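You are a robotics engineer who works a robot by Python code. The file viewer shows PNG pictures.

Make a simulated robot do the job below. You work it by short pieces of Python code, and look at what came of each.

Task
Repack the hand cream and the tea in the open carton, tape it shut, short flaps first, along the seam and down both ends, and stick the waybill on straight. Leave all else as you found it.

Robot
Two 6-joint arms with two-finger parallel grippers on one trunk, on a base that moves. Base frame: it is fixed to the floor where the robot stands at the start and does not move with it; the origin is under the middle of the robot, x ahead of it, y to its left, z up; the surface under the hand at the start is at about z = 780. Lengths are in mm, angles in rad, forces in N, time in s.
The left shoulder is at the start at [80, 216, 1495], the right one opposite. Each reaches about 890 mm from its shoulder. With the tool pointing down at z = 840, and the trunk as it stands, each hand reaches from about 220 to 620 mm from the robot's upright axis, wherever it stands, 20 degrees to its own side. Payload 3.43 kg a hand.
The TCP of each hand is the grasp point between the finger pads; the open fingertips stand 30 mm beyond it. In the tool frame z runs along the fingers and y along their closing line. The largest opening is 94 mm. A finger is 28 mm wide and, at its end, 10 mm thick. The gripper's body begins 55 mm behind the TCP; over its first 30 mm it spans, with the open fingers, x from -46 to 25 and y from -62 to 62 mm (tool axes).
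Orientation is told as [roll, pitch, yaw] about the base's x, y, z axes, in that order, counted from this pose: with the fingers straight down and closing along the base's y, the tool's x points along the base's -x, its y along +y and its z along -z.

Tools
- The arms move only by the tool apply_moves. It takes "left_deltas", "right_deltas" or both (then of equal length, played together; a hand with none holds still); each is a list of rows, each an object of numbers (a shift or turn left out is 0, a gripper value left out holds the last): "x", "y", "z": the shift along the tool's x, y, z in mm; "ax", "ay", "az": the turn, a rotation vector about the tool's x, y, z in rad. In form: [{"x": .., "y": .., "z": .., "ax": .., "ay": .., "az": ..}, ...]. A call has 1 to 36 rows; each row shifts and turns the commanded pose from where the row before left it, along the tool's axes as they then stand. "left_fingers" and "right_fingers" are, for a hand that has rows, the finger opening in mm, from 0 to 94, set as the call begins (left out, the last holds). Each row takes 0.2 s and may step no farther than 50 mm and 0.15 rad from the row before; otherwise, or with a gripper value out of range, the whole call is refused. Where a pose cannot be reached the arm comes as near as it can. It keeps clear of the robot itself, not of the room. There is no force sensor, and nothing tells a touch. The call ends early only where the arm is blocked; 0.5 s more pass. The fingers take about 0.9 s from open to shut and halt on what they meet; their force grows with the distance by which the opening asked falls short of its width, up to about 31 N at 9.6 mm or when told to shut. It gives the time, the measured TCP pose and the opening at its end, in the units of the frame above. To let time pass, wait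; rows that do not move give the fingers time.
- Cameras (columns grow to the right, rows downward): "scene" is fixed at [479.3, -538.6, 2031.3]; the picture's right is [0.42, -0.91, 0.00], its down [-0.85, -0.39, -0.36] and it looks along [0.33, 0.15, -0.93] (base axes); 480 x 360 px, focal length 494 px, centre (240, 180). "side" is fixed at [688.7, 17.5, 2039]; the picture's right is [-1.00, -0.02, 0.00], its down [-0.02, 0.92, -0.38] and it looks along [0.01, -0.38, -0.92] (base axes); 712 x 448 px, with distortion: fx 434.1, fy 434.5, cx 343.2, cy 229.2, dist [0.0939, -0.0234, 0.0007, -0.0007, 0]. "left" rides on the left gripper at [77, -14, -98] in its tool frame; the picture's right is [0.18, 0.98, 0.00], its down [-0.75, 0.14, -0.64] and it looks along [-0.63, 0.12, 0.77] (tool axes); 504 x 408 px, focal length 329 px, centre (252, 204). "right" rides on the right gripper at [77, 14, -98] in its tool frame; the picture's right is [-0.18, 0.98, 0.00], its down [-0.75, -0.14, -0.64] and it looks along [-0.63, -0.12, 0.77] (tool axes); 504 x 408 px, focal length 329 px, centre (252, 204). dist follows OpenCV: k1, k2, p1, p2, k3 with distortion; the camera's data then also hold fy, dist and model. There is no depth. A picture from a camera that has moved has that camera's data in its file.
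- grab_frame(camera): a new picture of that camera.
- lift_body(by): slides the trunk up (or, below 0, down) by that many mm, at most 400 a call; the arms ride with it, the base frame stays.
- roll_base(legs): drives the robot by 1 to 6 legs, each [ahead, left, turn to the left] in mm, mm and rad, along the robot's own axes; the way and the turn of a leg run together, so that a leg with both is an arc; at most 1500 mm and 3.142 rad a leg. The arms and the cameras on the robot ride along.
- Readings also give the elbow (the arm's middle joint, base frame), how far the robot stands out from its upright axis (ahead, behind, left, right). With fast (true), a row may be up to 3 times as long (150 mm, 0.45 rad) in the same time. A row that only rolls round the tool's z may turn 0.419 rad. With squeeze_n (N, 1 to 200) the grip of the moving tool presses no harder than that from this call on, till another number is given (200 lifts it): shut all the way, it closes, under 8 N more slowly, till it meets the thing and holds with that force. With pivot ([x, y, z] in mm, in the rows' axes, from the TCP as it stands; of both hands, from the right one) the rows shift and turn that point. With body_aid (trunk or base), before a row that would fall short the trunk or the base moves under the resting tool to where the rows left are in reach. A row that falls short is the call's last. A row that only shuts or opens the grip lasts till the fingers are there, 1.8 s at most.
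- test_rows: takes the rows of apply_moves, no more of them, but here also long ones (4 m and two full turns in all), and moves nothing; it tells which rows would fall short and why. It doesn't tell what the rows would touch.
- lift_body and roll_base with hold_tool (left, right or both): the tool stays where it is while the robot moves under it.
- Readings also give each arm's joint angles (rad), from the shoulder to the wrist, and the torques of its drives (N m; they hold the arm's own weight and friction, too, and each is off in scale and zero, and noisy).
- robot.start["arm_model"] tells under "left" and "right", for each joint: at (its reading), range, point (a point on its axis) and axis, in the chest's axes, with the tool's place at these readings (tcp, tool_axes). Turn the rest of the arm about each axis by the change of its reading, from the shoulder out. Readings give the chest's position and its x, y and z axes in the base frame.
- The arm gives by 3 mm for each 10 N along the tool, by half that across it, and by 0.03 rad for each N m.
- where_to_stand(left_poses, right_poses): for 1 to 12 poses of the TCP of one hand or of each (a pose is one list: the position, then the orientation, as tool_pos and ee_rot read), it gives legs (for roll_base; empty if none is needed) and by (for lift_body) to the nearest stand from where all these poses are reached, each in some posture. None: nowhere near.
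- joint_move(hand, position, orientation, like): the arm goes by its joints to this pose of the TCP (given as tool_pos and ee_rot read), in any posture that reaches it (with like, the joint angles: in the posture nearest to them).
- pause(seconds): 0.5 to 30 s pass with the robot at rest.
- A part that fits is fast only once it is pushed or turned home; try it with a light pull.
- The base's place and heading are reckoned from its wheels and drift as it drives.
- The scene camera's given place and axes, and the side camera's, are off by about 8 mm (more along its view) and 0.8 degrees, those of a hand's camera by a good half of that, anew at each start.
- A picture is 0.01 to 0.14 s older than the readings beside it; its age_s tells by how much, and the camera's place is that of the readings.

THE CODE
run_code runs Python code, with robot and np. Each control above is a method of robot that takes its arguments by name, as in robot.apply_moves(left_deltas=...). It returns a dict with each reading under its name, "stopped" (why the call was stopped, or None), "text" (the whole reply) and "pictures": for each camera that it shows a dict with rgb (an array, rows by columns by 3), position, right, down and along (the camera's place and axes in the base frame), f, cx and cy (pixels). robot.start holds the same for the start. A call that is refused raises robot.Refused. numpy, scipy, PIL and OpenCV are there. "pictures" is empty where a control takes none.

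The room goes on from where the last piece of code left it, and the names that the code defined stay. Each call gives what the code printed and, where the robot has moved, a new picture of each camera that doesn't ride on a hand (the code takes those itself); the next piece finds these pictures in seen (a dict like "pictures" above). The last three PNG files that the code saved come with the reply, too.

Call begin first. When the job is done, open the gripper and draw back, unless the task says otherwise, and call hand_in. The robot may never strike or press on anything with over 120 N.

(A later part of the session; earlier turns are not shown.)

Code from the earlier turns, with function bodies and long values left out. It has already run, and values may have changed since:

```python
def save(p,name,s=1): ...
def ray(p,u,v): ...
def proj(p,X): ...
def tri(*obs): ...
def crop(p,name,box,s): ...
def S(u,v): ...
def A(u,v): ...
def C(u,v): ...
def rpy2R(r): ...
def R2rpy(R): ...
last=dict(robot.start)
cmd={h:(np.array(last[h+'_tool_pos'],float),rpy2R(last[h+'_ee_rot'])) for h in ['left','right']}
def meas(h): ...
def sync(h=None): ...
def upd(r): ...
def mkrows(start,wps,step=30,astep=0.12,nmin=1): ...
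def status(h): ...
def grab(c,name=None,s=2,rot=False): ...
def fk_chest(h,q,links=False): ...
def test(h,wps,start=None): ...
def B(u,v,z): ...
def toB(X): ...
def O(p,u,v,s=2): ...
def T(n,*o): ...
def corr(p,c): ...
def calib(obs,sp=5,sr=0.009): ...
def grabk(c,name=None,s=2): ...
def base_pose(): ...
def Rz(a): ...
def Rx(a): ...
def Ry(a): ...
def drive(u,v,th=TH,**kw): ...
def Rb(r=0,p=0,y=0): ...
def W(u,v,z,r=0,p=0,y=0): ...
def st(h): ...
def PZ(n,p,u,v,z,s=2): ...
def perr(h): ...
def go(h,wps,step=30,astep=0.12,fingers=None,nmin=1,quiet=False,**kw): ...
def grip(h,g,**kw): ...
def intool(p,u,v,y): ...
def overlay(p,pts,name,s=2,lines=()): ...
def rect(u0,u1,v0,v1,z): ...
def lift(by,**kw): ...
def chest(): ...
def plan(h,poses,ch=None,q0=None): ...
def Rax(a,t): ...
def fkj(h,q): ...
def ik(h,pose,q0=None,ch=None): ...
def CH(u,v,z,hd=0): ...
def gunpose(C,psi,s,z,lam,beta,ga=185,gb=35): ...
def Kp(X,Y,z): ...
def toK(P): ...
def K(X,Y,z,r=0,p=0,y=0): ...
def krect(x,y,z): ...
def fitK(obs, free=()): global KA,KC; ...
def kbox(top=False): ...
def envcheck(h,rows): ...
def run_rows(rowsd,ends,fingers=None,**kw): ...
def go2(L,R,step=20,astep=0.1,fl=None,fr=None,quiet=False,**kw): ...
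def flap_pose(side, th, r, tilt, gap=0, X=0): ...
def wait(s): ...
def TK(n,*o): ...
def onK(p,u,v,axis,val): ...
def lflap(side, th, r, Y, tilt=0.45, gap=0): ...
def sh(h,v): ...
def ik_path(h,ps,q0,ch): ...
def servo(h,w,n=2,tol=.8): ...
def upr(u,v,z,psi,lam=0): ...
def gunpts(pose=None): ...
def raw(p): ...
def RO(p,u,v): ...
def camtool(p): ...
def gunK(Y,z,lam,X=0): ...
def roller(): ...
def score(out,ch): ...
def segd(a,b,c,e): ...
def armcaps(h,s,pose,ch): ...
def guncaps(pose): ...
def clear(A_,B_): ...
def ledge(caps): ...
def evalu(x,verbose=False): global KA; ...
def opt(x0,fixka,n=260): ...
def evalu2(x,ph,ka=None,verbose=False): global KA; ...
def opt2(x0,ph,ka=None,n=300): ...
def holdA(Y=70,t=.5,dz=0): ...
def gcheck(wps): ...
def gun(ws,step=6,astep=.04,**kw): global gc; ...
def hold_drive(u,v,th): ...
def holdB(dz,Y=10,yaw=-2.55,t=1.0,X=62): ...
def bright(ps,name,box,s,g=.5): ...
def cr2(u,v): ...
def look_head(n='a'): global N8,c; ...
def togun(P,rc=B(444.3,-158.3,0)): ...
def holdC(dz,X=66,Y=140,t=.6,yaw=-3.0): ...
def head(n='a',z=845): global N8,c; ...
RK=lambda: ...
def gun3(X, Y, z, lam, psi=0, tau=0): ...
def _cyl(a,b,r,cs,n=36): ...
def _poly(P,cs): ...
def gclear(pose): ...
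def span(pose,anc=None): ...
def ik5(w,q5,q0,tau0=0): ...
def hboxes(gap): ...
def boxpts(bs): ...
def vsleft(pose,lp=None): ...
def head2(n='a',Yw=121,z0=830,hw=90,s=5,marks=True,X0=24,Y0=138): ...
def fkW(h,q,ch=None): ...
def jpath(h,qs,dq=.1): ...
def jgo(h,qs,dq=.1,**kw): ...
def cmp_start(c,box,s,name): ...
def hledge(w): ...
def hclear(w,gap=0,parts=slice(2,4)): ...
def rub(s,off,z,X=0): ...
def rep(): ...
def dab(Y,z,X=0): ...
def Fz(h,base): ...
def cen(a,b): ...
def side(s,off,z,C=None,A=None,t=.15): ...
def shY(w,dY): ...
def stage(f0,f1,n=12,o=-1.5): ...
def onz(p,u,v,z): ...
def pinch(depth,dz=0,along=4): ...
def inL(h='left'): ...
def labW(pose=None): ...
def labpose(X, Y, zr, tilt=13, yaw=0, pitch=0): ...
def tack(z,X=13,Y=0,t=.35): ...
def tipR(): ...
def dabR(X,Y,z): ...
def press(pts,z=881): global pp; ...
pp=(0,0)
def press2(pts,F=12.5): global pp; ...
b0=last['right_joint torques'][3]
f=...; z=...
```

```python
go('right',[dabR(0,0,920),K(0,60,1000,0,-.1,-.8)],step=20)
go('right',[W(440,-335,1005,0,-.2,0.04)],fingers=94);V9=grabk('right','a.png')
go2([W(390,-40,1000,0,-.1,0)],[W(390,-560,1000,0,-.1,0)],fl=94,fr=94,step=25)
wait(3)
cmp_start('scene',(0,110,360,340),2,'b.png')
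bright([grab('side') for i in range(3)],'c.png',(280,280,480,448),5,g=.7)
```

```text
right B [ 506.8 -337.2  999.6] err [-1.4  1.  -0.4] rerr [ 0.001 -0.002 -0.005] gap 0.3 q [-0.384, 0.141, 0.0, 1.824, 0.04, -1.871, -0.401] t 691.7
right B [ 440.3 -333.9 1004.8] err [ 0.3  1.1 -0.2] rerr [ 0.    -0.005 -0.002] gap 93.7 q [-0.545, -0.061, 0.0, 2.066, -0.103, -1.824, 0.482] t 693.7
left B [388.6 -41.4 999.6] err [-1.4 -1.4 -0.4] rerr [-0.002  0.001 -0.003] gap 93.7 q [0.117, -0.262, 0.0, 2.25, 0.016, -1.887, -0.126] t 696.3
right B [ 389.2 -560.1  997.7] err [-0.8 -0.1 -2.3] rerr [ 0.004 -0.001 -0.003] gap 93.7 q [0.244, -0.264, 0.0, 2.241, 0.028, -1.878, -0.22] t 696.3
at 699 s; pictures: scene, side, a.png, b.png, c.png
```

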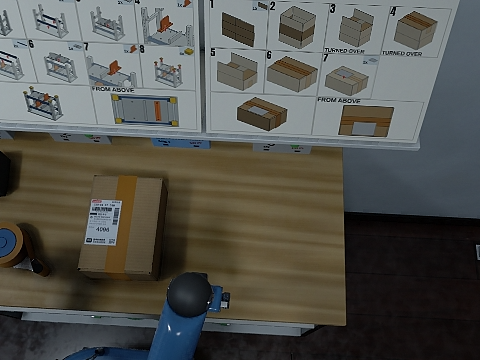

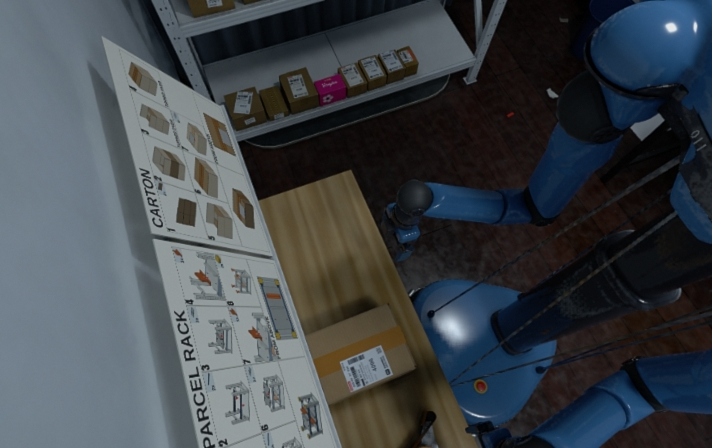

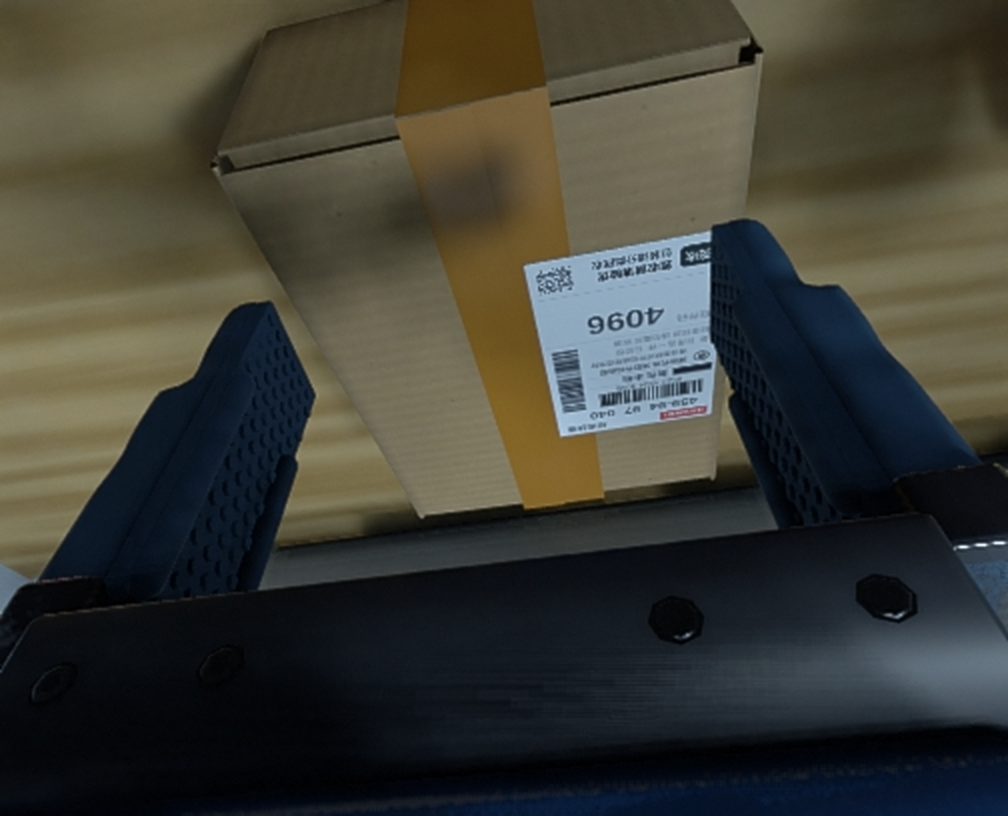

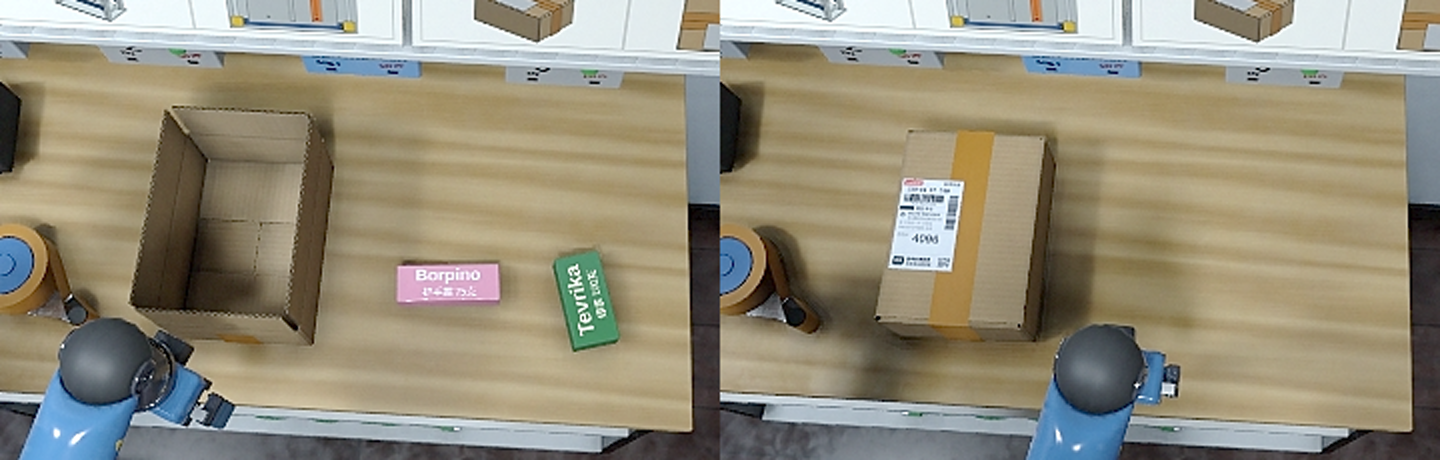

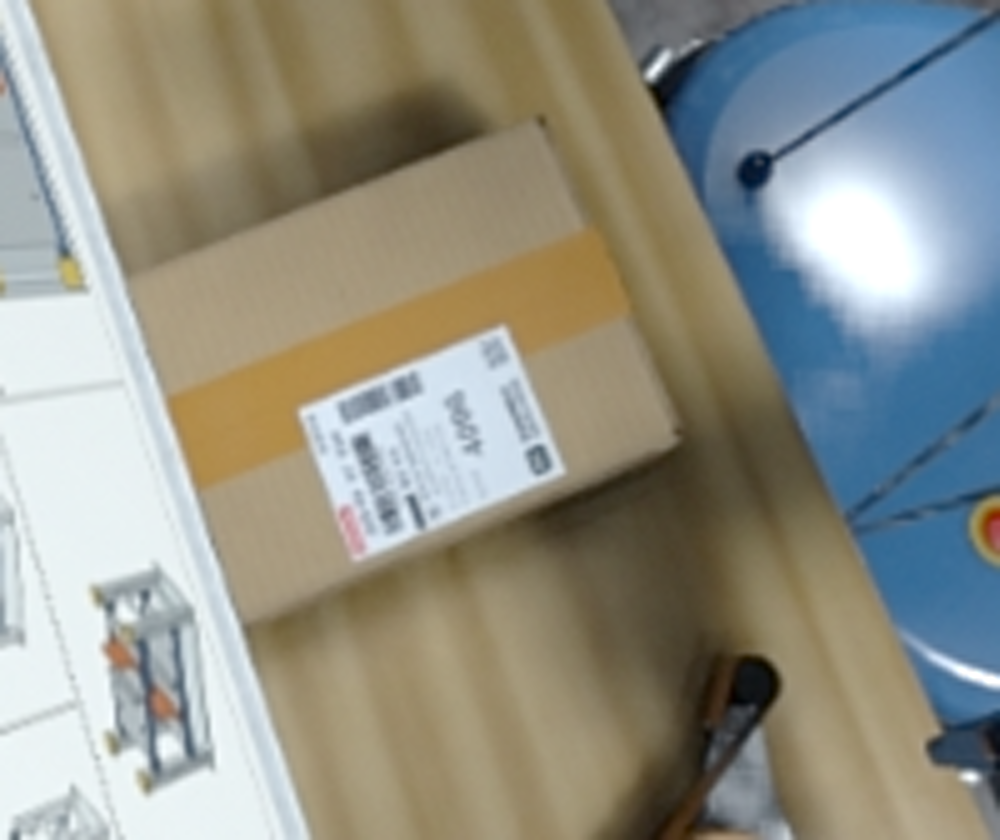

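Request:
hand_in()

```text
Handed in.
```

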